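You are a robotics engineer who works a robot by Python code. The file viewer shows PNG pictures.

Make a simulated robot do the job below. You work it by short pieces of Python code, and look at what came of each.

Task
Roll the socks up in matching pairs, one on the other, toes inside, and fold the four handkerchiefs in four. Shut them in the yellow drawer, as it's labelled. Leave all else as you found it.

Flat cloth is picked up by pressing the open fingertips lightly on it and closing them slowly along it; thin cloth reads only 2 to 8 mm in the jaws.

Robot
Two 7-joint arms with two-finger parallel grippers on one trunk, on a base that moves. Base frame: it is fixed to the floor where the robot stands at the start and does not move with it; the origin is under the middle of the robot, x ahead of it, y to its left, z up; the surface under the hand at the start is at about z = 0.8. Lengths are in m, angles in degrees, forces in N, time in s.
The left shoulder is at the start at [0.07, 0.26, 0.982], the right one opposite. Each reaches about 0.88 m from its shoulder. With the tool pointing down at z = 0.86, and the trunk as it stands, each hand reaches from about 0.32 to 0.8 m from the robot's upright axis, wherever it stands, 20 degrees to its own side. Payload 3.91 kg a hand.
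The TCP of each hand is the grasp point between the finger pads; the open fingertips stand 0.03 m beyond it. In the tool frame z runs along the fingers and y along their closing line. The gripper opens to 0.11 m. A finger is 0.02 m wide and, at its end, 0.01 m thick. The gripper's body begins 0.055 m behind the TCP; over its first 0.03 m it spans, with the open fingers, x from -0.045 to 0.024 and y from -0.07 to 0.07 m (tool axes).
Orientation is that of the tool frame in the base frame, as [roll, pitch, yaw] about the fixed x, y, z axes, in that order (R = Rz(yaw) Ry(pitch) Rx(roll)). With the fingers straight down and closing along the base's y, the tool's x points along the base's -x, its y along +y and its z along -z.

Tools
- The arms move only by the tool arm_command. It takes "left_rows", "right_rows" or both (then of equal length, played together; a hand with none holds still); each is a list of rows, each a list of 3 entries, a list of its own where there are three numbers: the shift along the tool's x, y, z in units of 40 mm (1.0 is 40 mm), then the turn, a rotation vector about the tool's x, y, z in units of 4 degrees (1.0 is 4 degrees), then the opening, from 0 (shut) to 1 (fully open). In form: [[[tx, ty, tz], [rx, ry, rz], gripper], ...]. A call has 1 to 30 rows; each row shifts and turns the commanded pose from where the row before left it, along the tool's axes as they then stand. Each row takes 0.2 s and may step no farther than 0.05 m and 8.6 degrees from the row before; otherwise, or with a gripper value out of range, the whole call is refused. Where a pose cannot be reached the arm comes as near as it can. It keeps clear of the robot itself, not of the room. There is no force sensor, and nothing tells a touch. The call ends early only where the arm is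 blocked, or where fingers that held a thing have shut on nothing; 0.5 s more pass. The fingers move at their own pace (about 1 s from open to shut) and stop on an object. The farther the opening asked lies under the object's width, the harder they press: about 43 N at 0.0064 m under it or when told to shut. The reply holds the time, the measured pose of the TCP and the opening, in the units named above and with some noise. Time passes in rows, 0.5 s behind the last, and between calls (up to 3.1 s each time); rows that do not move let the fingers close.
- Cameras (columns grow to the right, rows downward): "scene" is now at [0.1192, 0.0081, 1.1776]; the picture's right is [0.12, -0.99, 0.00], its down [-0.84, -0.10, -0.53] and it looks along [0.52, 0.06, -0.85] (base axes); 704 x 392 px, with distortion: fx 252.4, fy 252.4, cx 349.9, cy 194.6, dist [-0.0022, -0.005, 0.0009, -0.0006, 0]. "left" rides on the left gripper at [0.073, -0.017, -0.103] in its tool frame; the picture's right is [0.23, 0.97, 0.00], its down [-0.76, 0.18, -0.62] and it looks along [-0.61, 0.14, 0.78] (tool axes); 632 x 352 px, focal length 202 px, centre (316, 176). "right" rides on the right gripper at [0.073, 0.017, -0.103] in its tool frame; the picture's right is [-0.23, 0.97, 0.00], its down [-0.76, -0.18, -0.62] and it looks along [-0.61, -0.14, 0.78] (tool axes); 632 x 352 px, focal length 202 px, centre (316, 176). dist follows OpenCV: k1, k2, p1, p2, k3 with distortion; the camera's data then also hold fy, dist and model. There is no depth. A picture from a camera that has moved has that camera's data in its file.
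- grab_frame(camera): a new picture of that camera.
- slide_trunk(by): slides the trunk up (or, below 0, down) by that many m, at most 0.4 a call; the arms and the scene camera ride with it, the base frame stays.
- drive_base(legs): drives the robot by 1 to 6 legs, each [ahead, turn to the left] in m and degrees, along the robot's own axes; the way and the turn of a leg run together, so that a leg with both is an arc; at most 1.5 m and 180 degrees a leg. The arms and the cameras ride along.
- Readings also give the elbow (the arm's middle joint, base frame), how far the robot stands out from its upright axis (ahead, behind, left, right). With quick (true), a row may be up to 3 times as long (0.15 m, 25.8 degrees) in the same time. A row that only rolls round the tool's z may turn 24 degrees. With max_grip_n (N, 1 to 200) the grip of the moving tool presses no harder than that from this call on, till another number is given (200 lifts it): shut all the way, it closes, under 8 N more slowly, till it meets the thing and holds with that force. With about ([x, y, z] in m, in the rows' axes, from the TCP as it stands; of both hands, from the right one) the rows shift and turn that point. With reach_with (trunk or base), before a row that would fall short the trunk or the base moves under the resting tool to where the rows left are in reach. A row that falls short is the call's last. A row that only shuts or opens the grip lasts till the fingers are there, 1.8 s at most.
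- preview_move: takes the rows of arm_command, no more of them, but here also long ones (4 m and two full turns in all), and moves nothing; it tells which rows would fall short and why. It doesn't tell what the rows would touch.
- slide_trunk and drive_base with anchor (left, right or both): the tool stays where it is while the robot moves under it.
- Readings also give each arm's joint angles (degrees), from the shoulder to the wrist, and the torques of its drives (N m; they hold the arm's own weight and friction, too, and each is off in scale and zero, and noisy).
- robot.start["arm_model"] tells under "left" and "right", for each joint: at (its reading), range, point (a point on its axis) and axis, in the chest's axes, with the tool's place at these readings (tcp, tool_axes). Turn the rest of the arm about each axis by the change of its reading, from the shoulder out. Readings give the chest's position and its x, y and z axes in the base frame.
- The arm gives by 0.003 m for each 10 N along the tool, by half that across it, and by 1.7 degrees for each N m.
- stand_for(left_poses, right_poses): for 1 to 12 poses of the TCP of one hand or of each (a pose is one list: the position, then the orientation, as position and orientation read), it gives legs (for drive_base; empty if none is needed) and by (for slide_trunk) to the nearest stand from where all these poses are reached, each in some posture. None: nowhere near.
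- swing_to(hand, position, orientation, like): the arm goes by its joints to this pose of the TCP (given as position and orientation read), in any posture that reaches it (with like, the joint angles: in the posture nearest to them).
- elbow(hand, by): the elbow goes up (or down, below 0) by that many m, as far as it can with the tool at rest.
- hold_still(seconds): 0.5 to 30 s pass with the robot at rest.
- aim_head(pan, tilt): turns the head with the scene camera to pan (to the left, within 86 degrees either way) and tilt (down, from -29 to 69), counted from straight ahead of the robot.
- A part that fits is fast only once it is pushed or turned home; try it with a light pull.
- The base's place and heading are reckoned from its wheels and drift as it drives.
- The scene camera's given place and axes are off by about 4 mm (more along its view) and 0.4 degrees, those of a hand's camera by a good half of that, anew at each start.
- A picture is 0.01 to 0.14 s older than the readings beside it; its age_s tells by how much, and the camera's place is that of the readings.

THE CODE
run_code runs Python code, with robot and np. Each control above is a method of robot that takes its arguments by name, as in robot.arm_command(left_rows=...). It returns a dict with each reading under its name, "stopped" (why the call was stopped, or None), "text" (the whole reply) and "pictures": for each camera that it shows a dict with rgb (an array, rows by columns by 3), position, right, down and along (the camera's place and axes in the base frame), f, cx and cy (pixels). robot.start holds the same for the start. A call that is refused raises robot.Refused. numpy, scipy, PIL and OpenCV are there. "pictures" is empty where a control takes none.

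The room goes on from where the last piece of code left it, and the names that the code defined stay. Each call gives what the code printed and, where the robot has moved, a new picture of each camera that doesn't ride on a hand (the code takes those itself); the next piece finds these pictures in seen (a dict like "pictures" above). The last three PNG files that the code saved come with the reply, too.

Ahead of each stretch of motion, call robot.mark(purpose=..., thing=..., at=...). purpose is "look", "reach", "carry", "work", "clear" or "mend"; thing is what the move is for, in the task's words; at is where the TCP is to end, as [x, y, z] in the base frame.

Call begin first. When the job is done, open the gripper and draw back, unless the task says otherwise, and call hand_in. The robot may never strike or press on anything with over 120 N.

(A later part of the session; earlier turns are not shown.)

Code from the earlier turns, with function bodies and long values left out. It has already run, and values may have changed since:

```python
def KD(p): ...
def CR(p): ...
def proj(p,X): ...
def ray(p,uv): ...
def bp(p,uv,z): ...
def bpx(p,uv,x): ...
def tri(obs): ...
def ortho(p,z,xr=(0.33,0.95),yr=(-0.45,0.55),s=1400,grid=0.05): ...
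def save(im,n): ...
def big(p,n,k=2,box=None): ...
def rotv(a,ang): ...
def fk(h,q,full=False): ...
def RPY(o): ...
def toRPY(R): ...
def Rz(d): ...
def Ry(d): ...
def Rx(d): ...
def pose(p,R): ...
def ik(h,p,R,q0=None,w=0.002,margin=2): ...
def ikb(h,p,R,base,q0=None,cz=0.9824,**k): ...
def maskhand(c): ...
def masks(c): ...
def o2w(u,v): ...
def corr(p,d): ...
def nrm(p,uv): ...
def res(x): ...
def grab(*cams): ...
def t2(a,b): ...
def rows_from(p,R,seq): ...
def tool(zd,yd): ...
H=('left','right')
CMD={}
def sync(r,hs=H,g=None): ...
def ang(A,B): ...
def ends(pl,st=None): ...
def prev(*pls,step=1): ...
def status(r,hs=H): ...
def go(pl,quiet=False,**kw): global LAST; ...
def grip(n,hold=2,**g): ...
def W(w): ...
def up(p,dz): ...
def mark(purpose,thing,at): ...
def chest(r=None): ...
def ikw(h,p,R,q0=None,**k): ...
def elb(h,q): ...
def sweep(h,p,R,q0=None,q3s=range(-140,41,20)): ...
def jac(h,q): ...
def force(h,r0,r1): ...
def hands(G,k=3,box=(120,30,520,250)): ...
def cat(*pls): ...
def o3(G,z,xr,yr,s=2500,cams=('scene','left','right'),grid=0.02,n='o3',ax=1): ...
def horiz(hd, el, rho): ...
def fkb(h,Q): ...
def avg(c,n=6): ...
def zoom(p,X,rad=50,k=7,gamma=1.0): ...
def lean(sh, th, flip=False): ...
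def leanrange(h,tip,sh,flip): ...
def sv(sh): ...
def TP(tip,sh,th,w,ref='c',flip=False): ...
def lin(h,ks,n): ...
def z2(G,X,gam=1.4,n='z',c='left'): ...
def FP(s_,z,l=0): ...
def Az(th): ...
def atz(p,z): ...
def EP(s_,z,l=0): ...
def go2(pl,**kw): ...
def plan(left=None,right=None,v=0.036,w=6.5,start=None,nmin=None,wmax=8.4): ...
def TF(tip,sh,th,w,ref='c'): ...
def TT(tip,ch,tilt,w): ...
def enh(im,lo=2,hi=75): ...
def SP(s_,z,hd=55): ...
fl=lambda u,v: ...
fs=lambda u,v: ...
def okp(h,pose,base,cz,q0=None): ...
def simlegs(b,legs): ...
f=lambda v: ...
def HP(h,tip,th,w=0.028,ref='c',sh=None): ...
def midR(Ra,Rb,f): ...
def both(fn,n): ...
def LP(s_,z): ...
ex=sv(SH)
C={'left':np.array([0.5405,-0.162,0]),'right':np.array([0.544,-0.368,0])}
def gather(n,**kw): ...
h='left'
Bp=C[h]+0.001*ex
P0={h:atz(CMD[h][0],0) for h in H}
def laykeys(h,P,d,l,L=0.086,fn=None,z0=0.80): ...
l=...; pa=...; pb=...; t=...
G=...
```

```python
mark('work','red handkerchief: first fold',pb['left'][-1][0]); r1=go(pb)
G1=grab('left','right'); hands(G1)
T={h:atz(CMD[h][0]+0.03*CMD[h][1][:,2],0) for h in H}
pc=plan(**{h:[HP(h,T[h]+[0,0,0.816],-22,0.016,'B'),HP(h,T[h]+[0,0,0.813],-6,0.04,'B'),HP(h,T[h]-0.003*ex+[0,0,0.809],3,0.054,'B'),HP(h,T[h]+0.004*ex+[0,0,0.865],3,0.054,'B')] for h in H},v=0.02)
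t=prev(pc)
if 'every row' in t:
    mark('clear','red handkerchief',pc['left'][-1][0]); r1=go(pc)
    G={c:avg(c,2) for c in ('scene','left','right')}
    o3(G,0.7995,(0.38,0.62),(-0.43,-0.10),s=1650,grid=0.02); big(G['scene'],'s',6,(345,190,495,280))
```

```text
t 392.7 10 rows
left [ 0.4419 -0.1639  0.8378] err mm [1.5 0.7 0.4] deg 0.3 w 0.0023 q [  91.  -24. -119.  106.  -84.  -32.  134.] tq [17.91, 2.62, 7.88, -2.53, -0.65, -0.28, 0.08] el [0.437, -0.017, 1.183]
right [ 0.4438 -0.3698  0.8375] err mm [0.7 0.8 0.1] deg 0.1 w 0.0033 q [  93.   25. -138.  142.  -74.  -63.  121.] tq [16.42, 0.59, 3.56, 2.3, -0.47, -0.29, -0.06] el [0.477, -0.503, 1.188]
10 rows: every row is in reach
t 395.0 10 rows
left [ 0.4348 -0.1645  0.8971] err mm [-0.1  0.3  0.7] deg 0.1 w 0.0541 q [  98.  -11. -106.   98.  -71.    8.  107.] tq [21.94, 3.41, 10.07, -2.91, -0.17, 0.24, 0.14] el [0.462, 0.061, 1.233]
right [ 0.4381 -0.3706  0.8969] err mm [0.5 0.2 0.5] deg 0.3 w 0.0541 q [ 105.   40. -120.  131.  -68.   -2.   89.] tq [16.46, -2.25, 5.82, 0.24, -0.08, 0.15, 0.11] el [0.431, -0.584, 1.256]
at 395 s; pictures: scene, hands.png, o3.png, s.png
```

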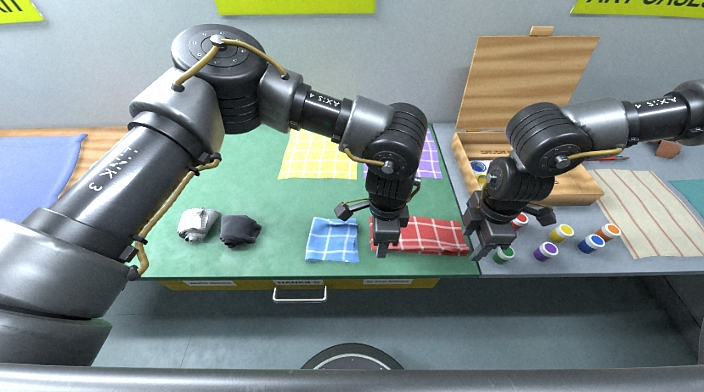

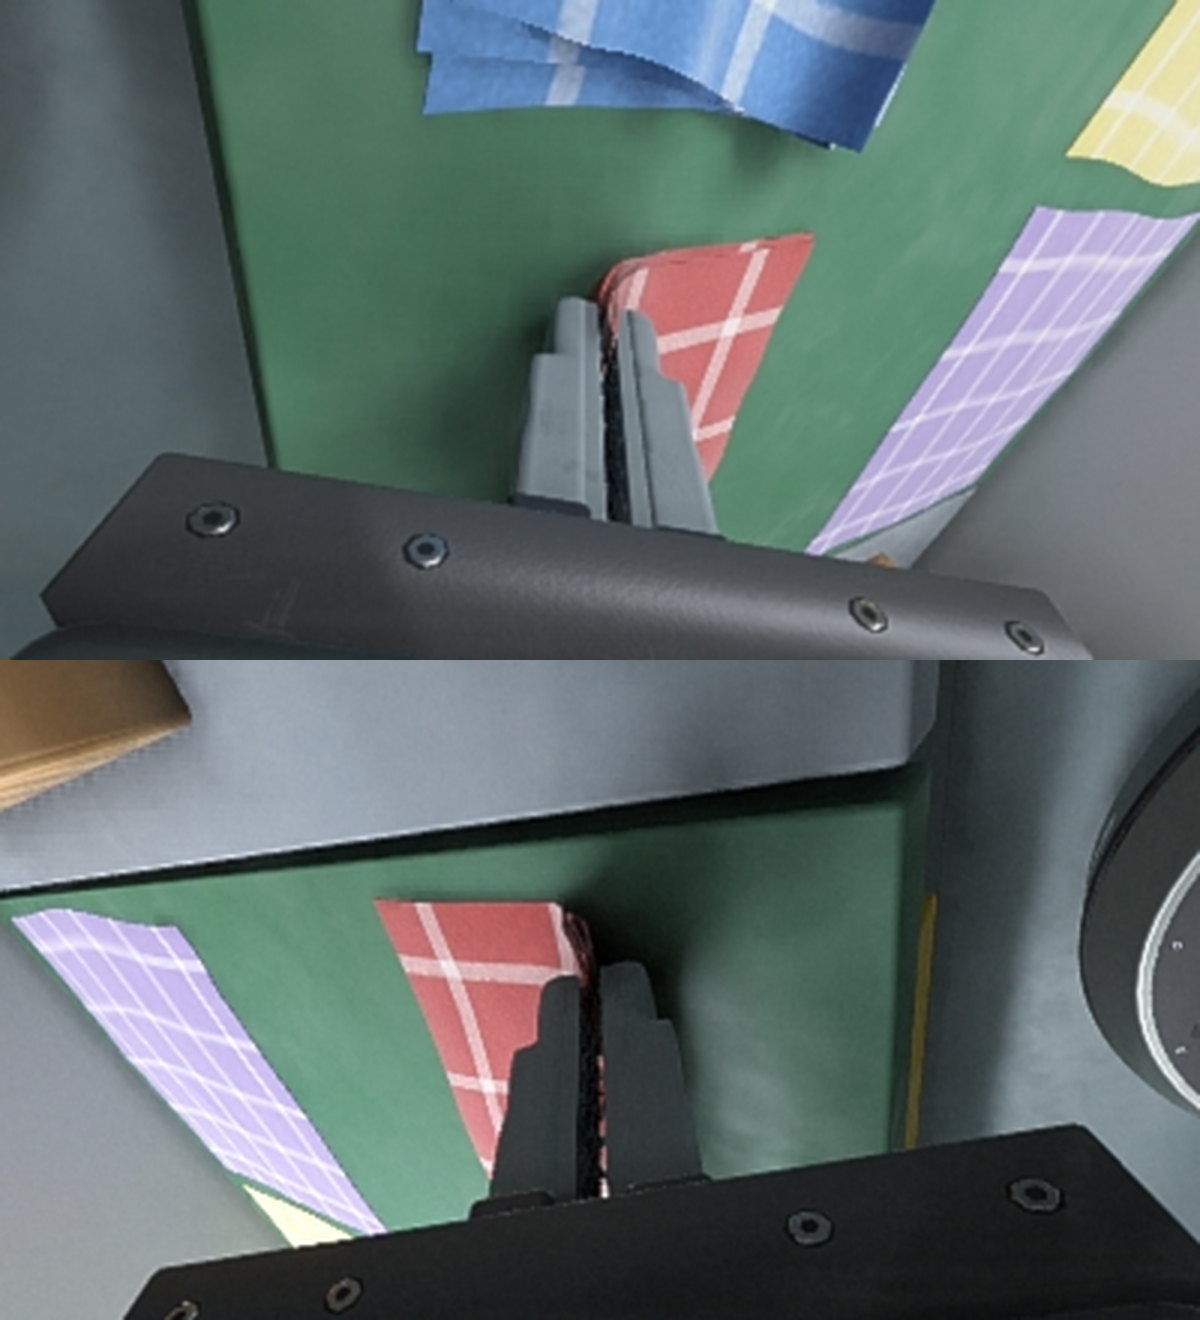

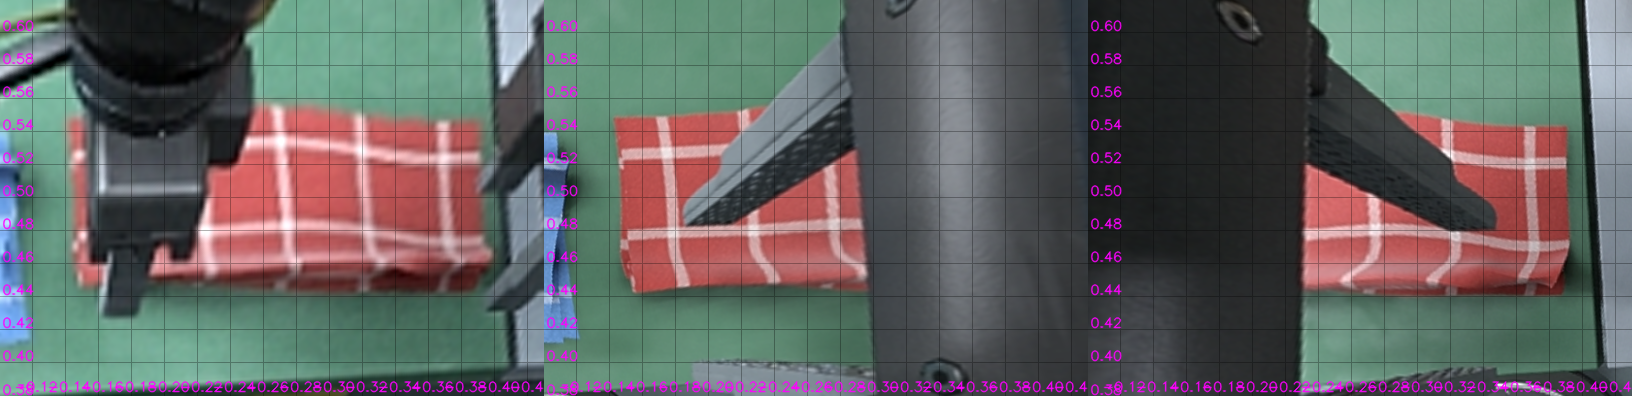

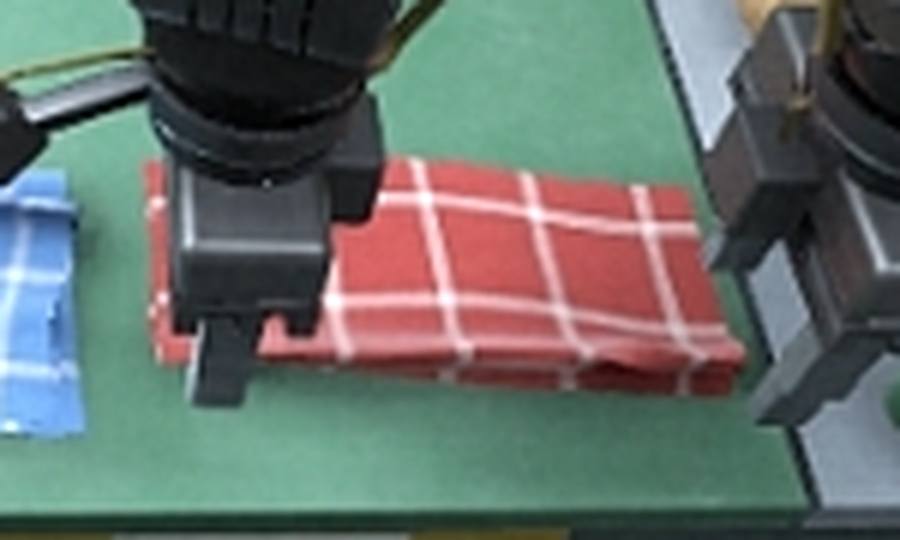

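```python
SH=-1; ex=sv(SH); ey=sv(SH+90)
C={'left':np.array([0.549,-0.157,0]),'right':np.array([0.543,-0.366,0])}
pa=plan(**{h:[HP(h,C[h]-0.016*ex+[0,0,0.835],0,0.036,'B'),HP(h,C[h]-0.011*ex+[0,0,0.809],0,0.036,'B'),HP(h,C[h]-0.011*ex+[0,0,0.8013],0,0.036,'B')] for h in H},v=0.028,nmin=[1,2,2.5])
t=prev(pa)
if 'every row' in t:
    mark('mend','red handkerchief: draw out the pleat',pa['left'][-1][0]); r1=go(pa)
    G1=grab('left','right'); hands(G1)
```

```text
9 rows: every row is in reach
t 397.5 9 rows
left [ 0.5195 -0.1568  0.8322] err mm [-0.5 -0.3  0.9] deg 0.1 w 0.0337 q [  92.  -12. -116.   78.  -65.    7.   88.] tq [23.98, 3.17, 9.03, -3.43, -0.21, 0.23, 0.1] el [0.462, 0.0521, 1.194]
right [ 0.5149 -0.3647  0.8318] err mm [0.9 0.8 0.5] deg 0.1 w 0.0337 q [  96.   36. -122.  111.  -62.   -5.   77.] tq [18.19, -1.05, 5.82, 0.26, 0.07, 0.01, 0.03] el [0.451, -0.559, 1.211]
at 398 s; pictures: scene, hands.png
```

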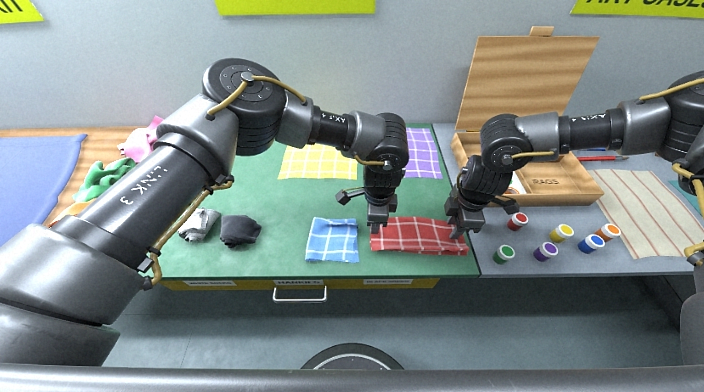

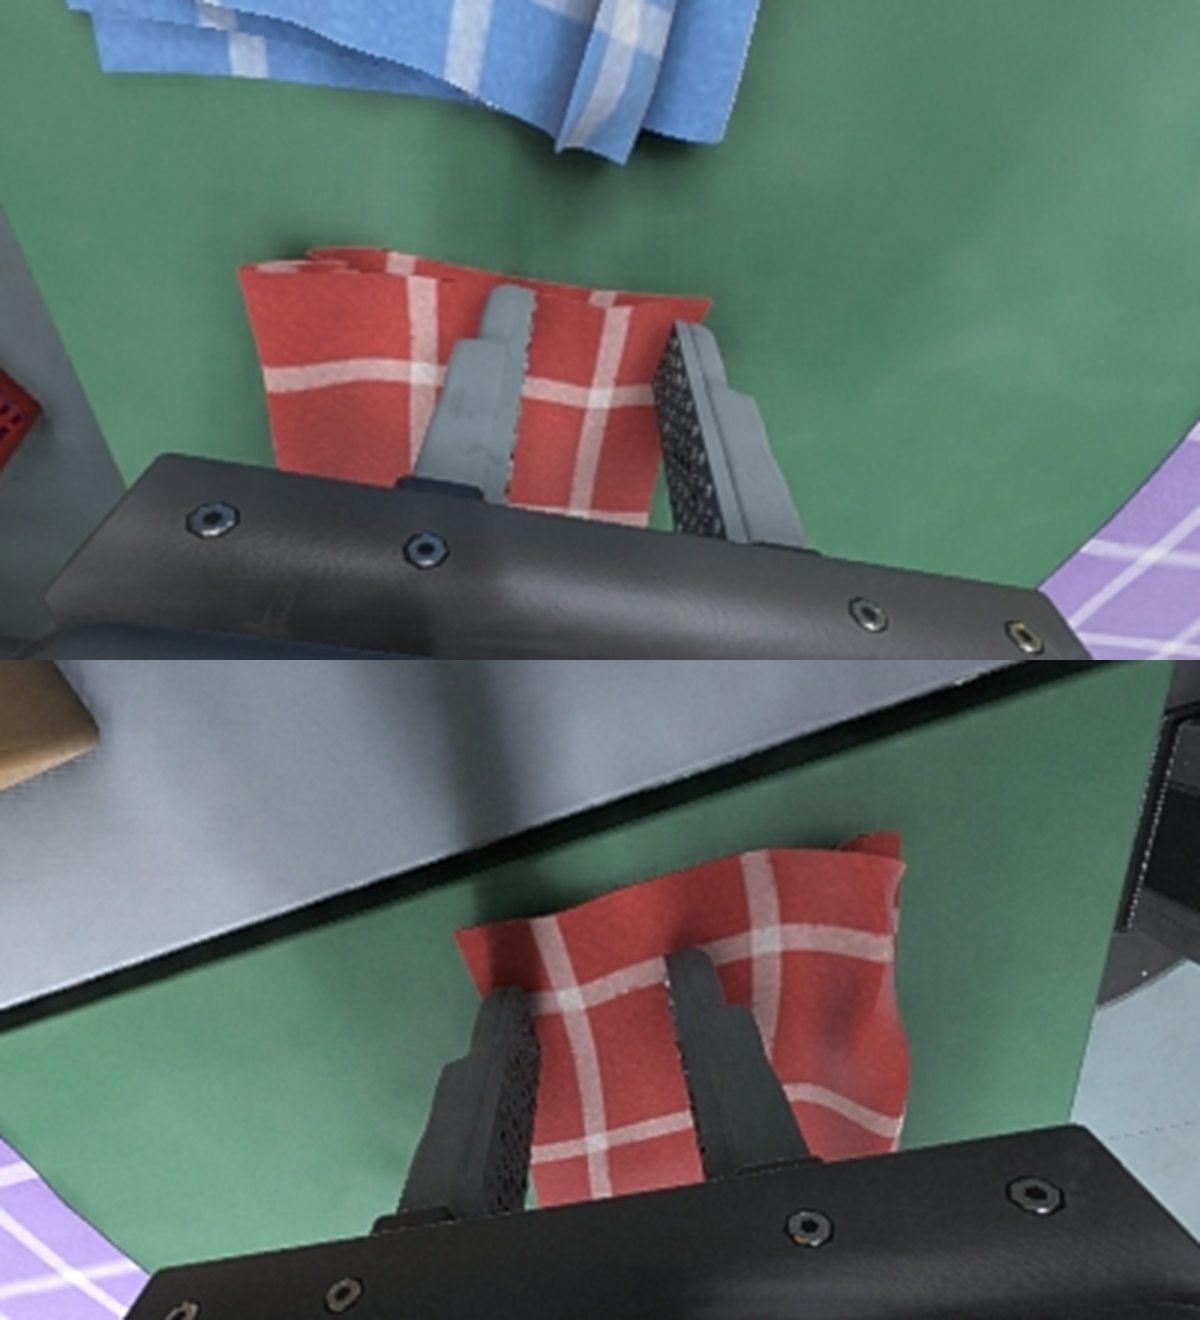

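```python
pb=both(lambda h:[HP(h,C[h]-0.031*ex+[0,0,0.8013],0,0.0)]*2,[7,1])
mark('mend','red handkerchief: draw out the pleat',pb['left'][-1][0]); r2=go(pb)
G=grab('left','right'); hands(G)
```

```text
t 401.1 8 rows
left [ 0.5175 -0.1567  0.8323] err mm [-0.5 -0.2  1. ] deg 0.1 w 0.0017 q [  92.  -12. -116.   79.  -65.    7.   88.] tq [23.64, 2.79, 8.4, -3.37, -0.2, 0.15, 0.13] el [0.462, 0.053, 1.194]
right [ 0.5129 -0.3649  0.832 ] err mm [0.9 0.6 0.7] deg 0.1 w 0.002 q [  96.   36. -122.  112.  -62.   -5.   77.] tq [17.32, -1.04, 5.46, 0.33, 0.06, 0.05, -0.02] el [0.451, -0.56, 1.21]
at 401 s; pictures: scene, hands.png
```

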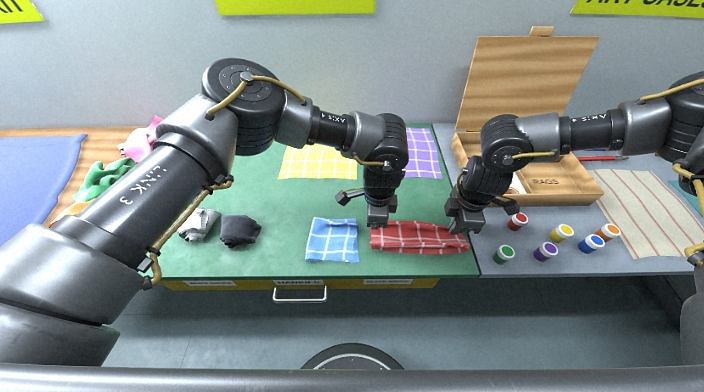

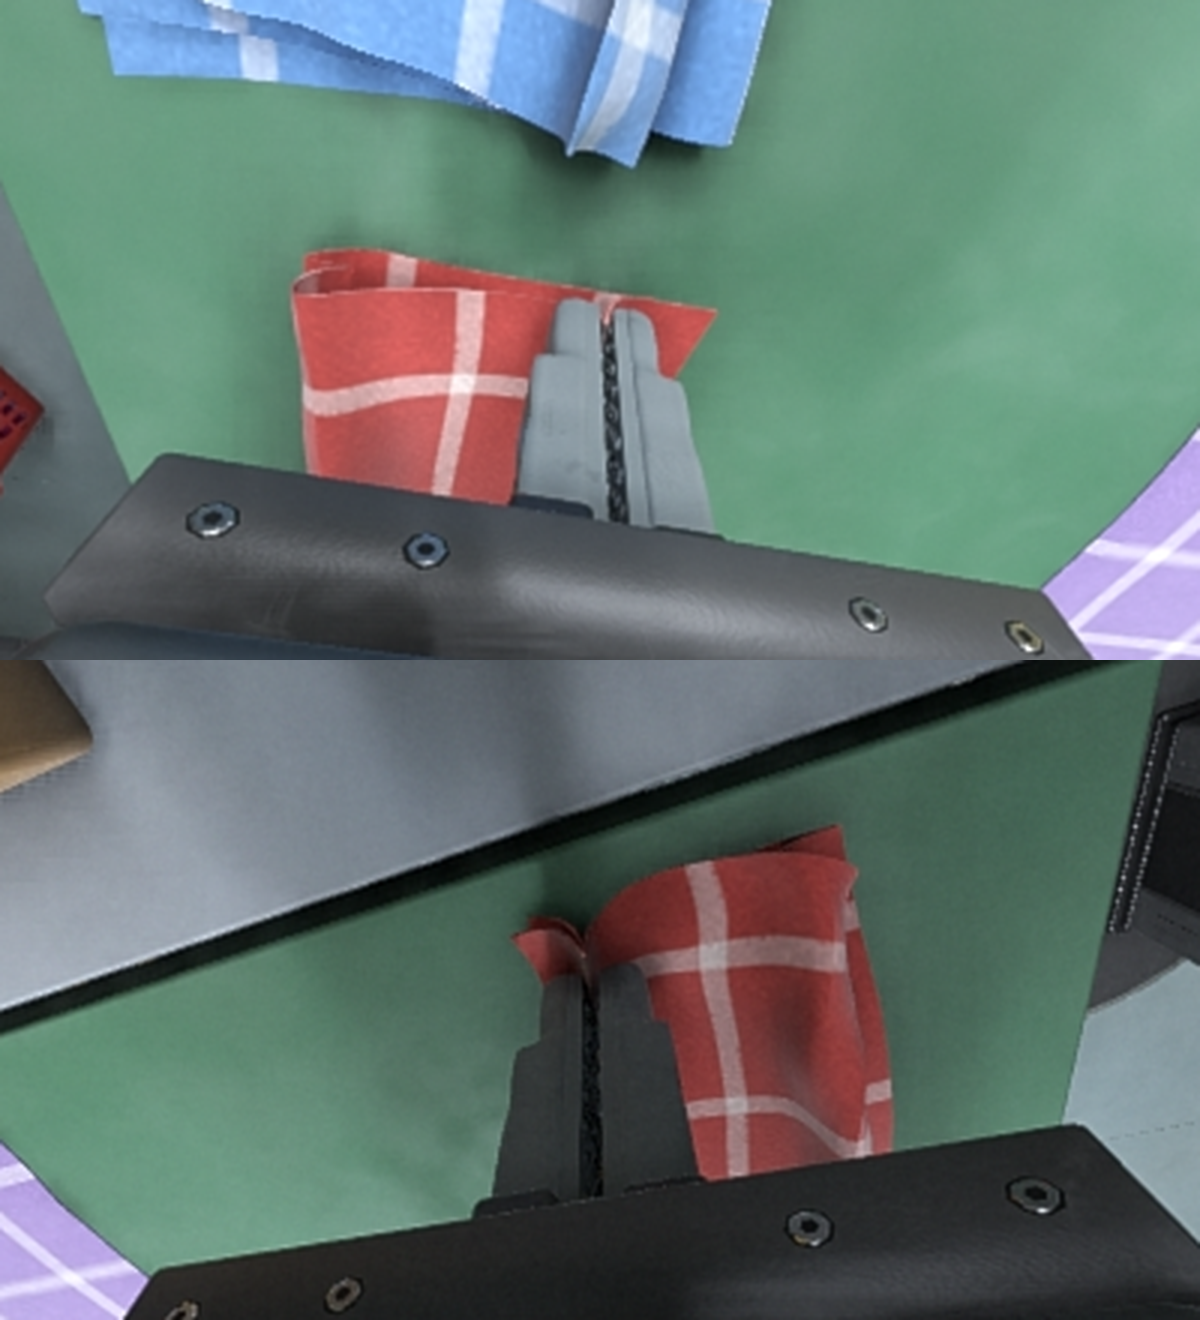

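```python
P0={h:atz(CMD[h][0],0) for h in H}
pl=plan(**{h:[HP(h,P0[h]-0.006*ex+[0,0,0.826],0,0),HP(h,P0[h]-0.030*ex+[0,0,0.862],-4,0)] for h in H},v=0.02)
t=prev(pl)
if 'every row' in t:
    mark('mend','red handkerchief: draw out the pleat',pl['left'][-1][0]); r2=go(pl)
    G={c:avg(c,2) for c in ('scene','left','right')}; big(G['scene'],'s',6,(345,180,495,280)); hands(G)
```

```text
5 rows: every row is in reach
t 402.6 5 rows
left [ 0.4861 -0.1565  0.8921] err mm [ 0.2 -0.6  0.2] deg 0.1 w 0.0017 q [  99.  -10. -110.   94.  -69.    4.  100.] tq [21.98, 4.28, 9.53, -3.5, -0.16, 0.1, 0.11] el [0.461, 0.064, 1.241]
right [ 0.4809 -0.3644  0.8919] err mm [ 1.   0.5 -0. ] deg 0.3 w 0.002 q [ 104.   38. -120.  126.  -66.   -7.   88.] tq [16.83, -2.51, 6.19, -0.19, -0.06, -0.03, -0.02] el [0.437, -0.574, 1.254]
at 403 s; pictures: scene, s.png, hands.png
```

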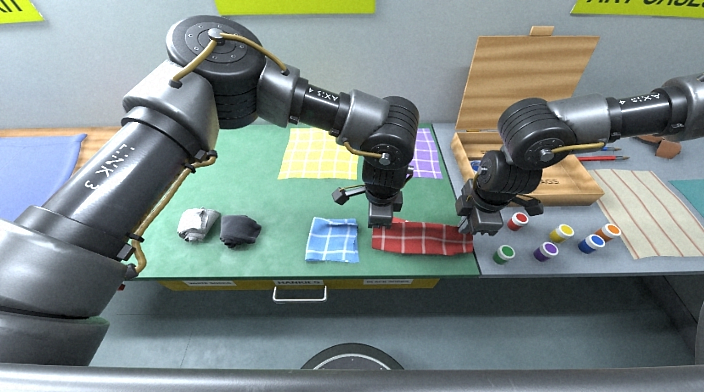

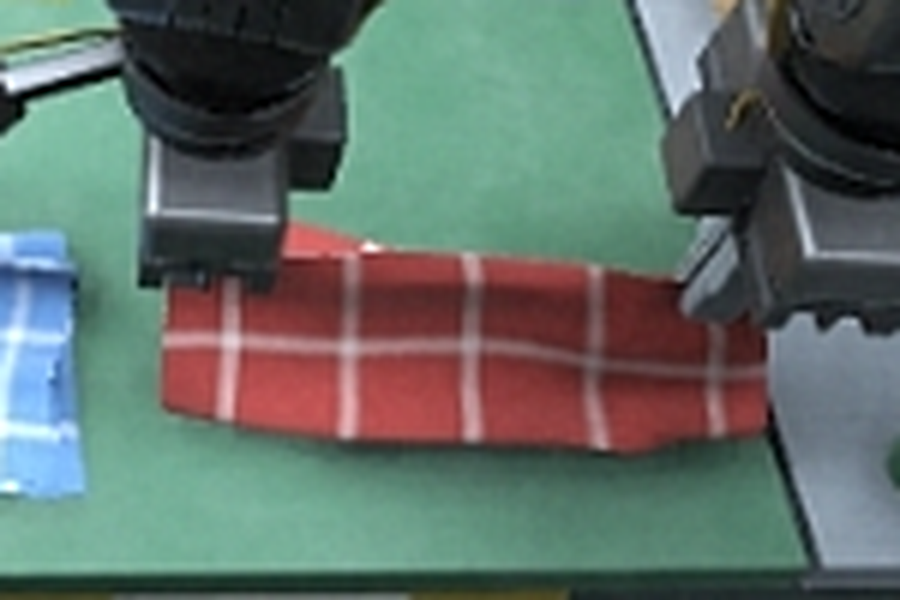

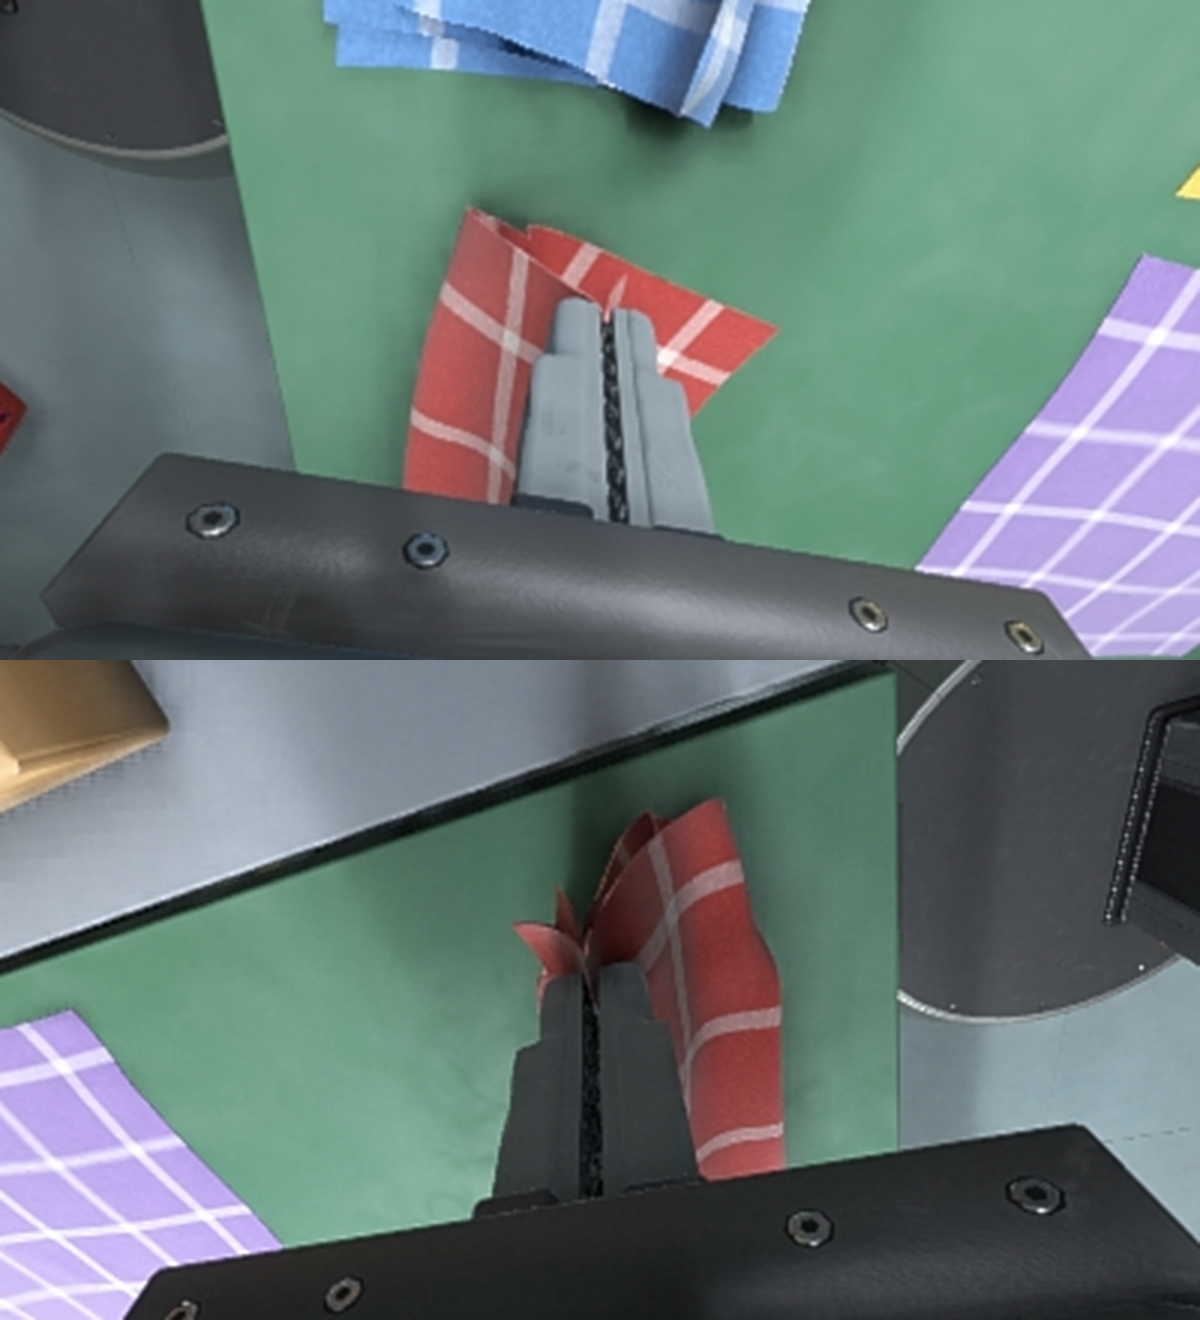

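```python
pl=plan(left=[HP('left',[0.462,-0.157,0.894],-6,0)],right=[HP('right',[0.466,-0.364,0.884],-6,0)],v=0.016)
t=prev(pl)
if 'every row' in t:
    mark('mend','red handkerchief: draw out the pleat',pl['left'][-1][0]); r2=go(pl)
    G={c:avg(c,2) for c in ('scene','left','right')}; big(G['scene'],'s',6,(345,180,495,280)); hands(G)
```

```text
5 rows: every row is in reach
t 404.3 5 rows
left [ 0.4591 -0.1567  0.9243] err mm [0.2 0.2 0.5] deg 0.4 w 0.0017 q [ 103.  -10. -106.  102.  -72.    3.  108.] tq [21.07, 4.43, 9.57, -3.56, -0.19, -0.01, 0.12] el [0.457, 0.065, 1.265]
right [ 0.4632 -0.3636  0.9136] err mm [ 0.3  0.3 -0.2] deg 0.2 w 0.002 q [ 107.   39. -119.  133.  -68.   -9.   94.] tq [15.99, -1.71, 5.3, 0.43, -0.14, -0.26, 0.1] el [0.431, -0.578, 1.269]
at 404 s; pictures: scene, s.png, hands.png
```

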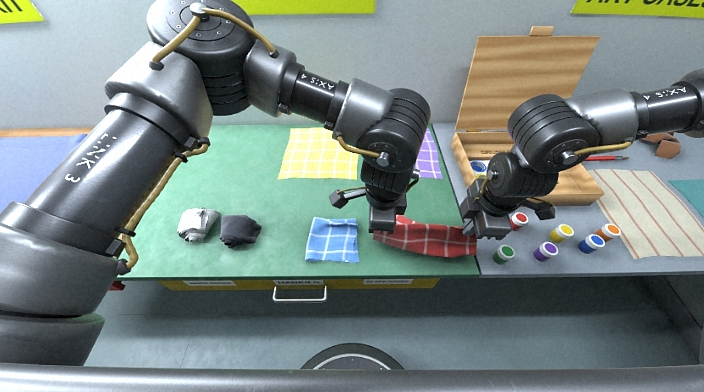

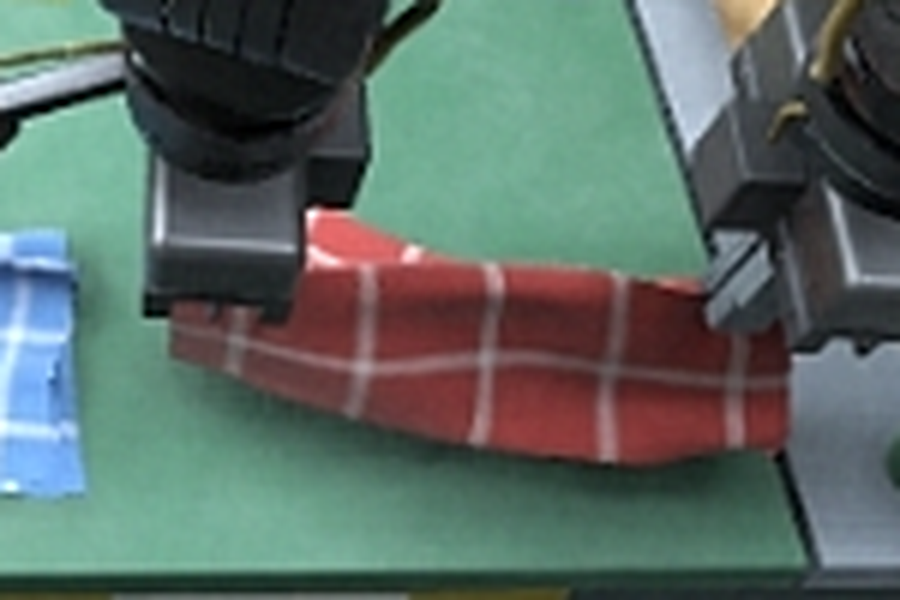

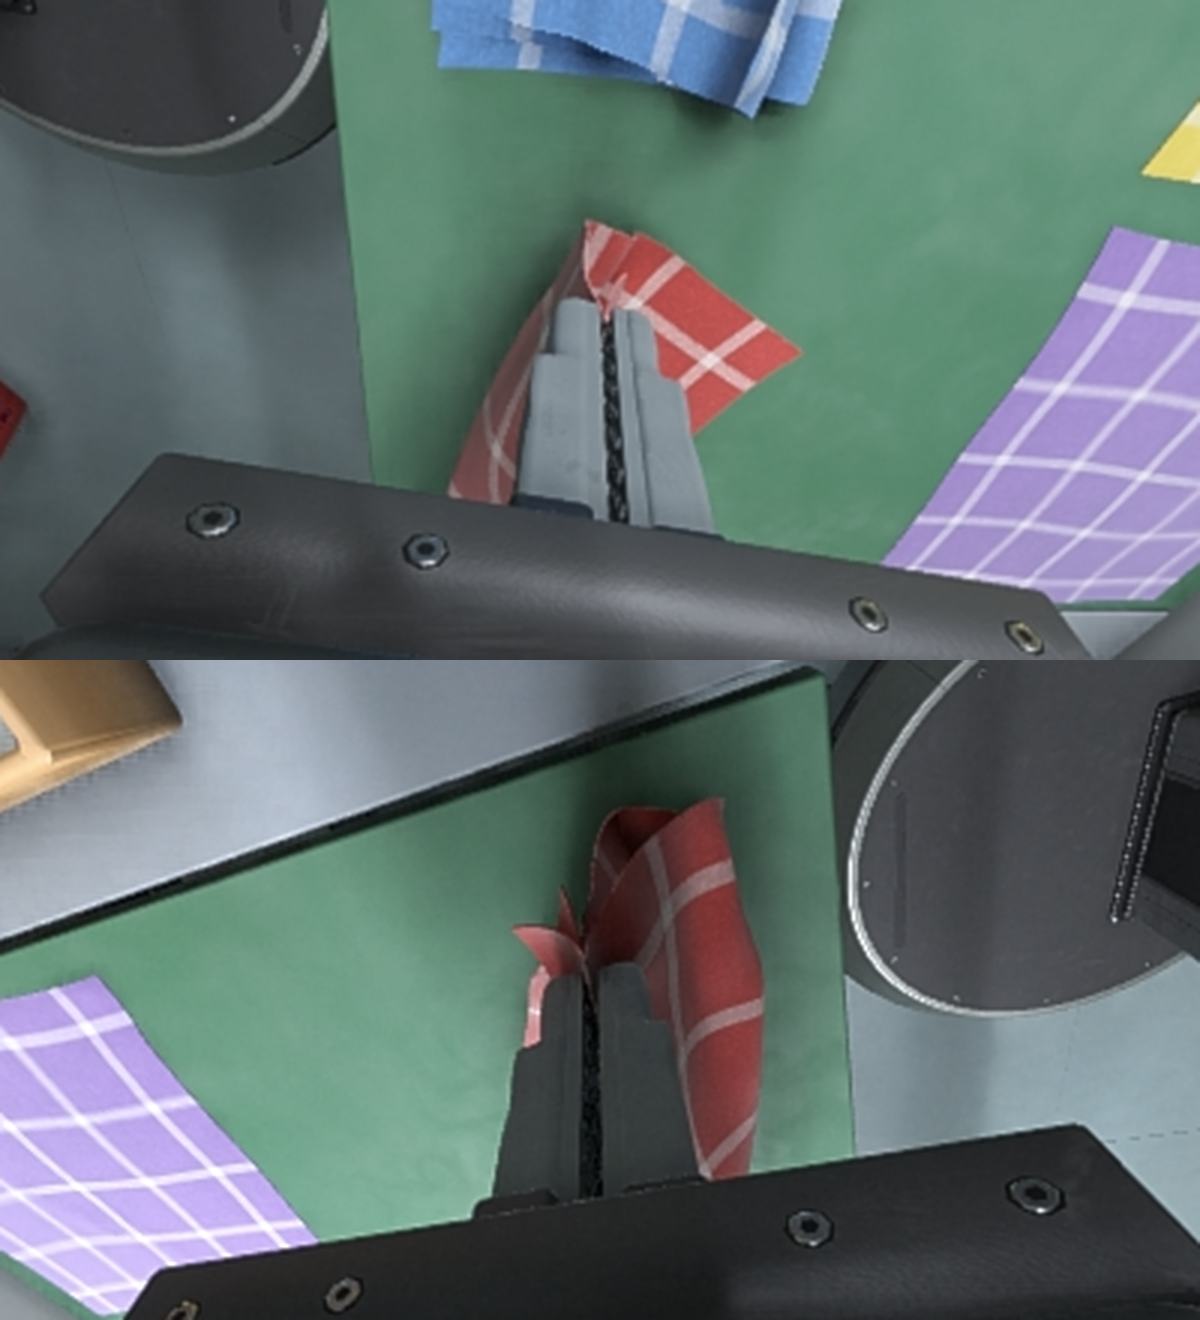

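```python
for uv in ((800,352),(697,425),(640,234),(760,325)): print(bp(G['left'],(120+uv[0]/3-.5,30+uv[1]/3-.5),0.7985).round(3))
o3(G,0.7985,(0.40,0.62),(-0.43,-0.10),s=1650,grid=0.02)
```

```text
[ 0.582 -0.203  0.798]
[ 0.548 -0.251  0.798]
[ 0.494 -0.163  0.798]
[ 0.557 -0.193  0.798]
at 404 s; pictures: o3.png
```

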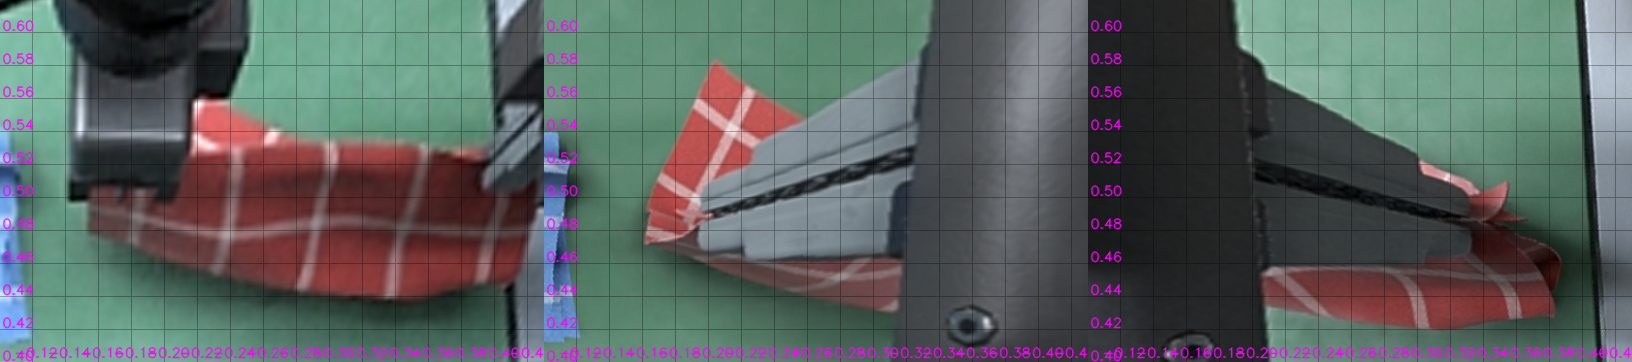

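```python
kR=[HP('right',[0.462,-0.366,0.868],-6,0),HP('right',[0.490,-0.368,0.842],-6,0),HP('right',[0.518,-0.370,0.814],-8,0)]
kL=[HP('left',[0.446,-0.158,0.884],-6,0),HP('left',[0.436,-0.160,0.872],-6,0),HP('left',[0.440,-0.162,0.866],-6,0)]
pl=plan(left=kL,right=kR,v=0.016)
t=prev(pl)
if 'every row' in t:
    mark('mend','red handkerchief: lay it flat again',pl['right'][-1][0]); r2=go(pl)
    G={c:avg(c,2) for c in ('scene','left','right')}; o3(G,0.7985,(0.38,0.62),(-0.43,-0.10),s=1650,grid=0.02); hands(G)
```

```text
8 rows: every row is in reach
t 406.5 8 rows
left [ 0.4377 -0.1669  0.8955] err mm [ 0.8 -5.  -0.3] deg 1.1 w 0.0017 q [  99.  -12. -107.  104.  -71.   -2.  112.] tq [20.04, 6.25, 4.97, -0.13, -2.54, 3.37, 0.05] el [0.458, 0.052, 1.241]
right [ 0.5127 -0.3638  0.8451] err mm [-1.1  6.1  1.4] deg 1.3 w 0.002 q [  97.   38. -121.  118.  -61.  -14.   80.] tq [18.57, 4.33, 1.7, -4.93, -4.02, -2.03, 0.18] el [0.442, -0.574, 1.216]
at 407 s; pictures: scene, o3.png, hands.png
```

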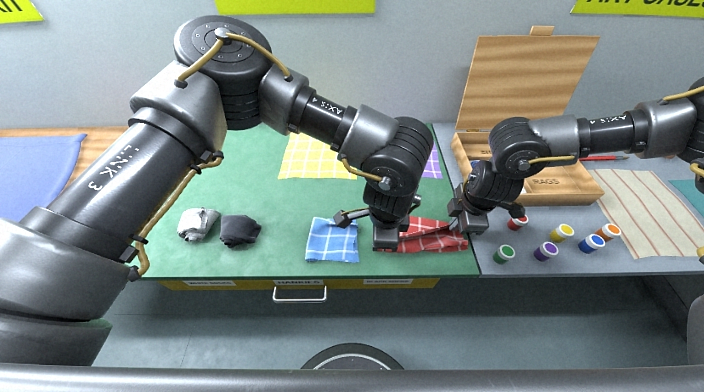

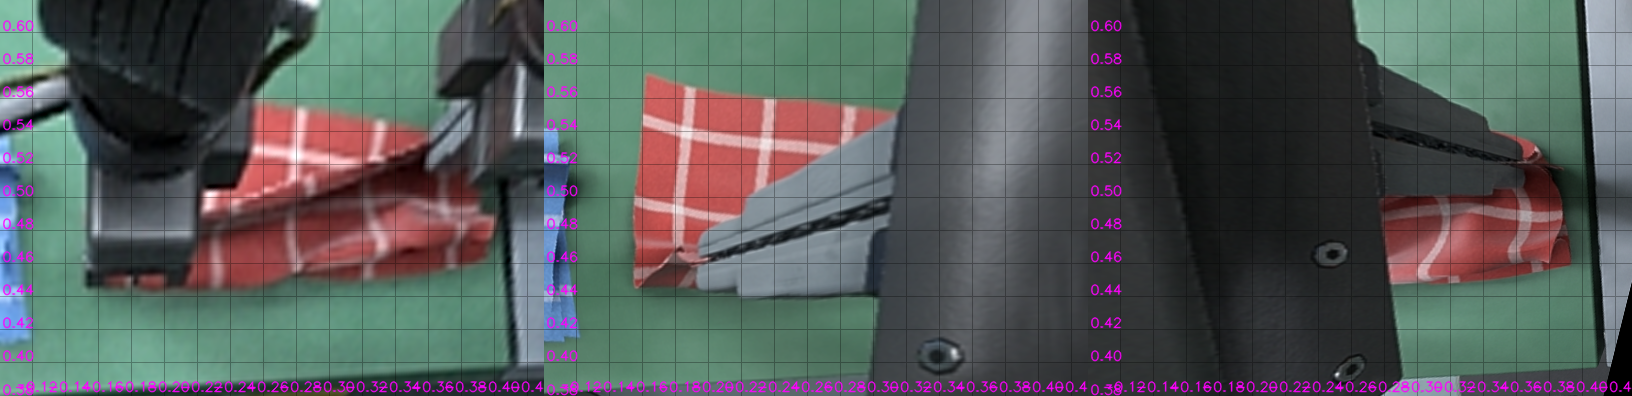

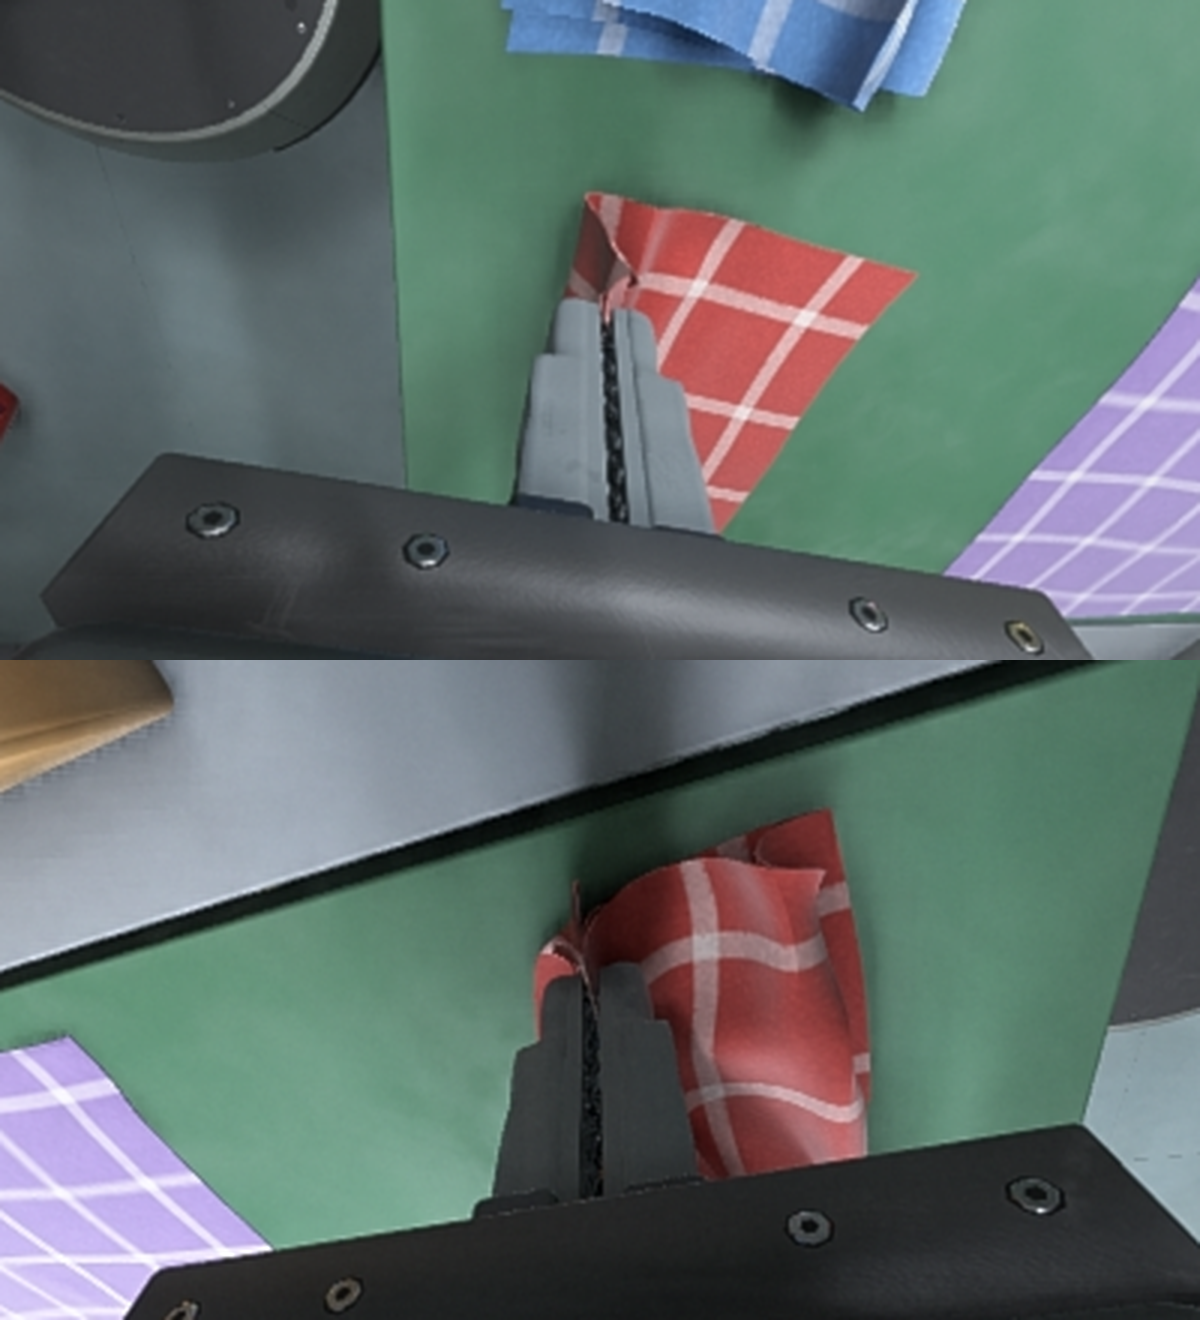

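```python
kL=[HP('left',[0.458,-0.174,0.858],-6,0),HP('left',[0.496,-0.167,0.840],-6,0),HP('left',[0.534,-0.162,0.816],-8,0)]
kR=[HP('right',[0.516,-0.367,0.815],-8,0),HP('right',[0.514,-0.367,0.815],-8,0),HP('right',[0.510,-0.367,0.813],-8,0)]
print([round(float(np.linalg.norm(a[0]-b[0])),3) for a,b in zip(kL,kR)])
pl=plan(left=kL,right=kR,v=0.016)
t=prev(pl)
if 'every row' in t:
    mark('mend','red handkerchief: lay it flat again',pl['left'][-1][0]); r2=go(pl)
    G={c:avg(c,2) for c in ('scene','left','right')}; o3(G,0.7985,(0.38,0.62),(-0.43,-0.10),s=1650,grid=0.02); hands(G)
```

```text
[0.206, 0.202, 0.206]
9 rows: every row is in reach
t 408.6 9 rows
left [ 0.53   -0.1622  0.8464] err mm [ 0.2 -0.3  0.7] deg 0.3 w 0.0017 q [  94.  -13. -115.   83.  -64.   -1.   92.] tq [23.26, 2.52, 9.25, -3.11, -0.12, -0.25, 0.15] el [0.461, 0.051, 1.207]
right [ 0.5067 -0.366   0.8423] err mm [ 0.9  0.9 -0.4] deg 0.2 w 0.002 q [  97.   38. -122.  120.  -62.  -16.   82.] tq [17.76, -1.56, 6.09, 0.81, -0.04, -0.24, 0.15] el [0.444, -0.571, 1.215]
at 409 s; pictures: scene, o3.png, hands.png
```

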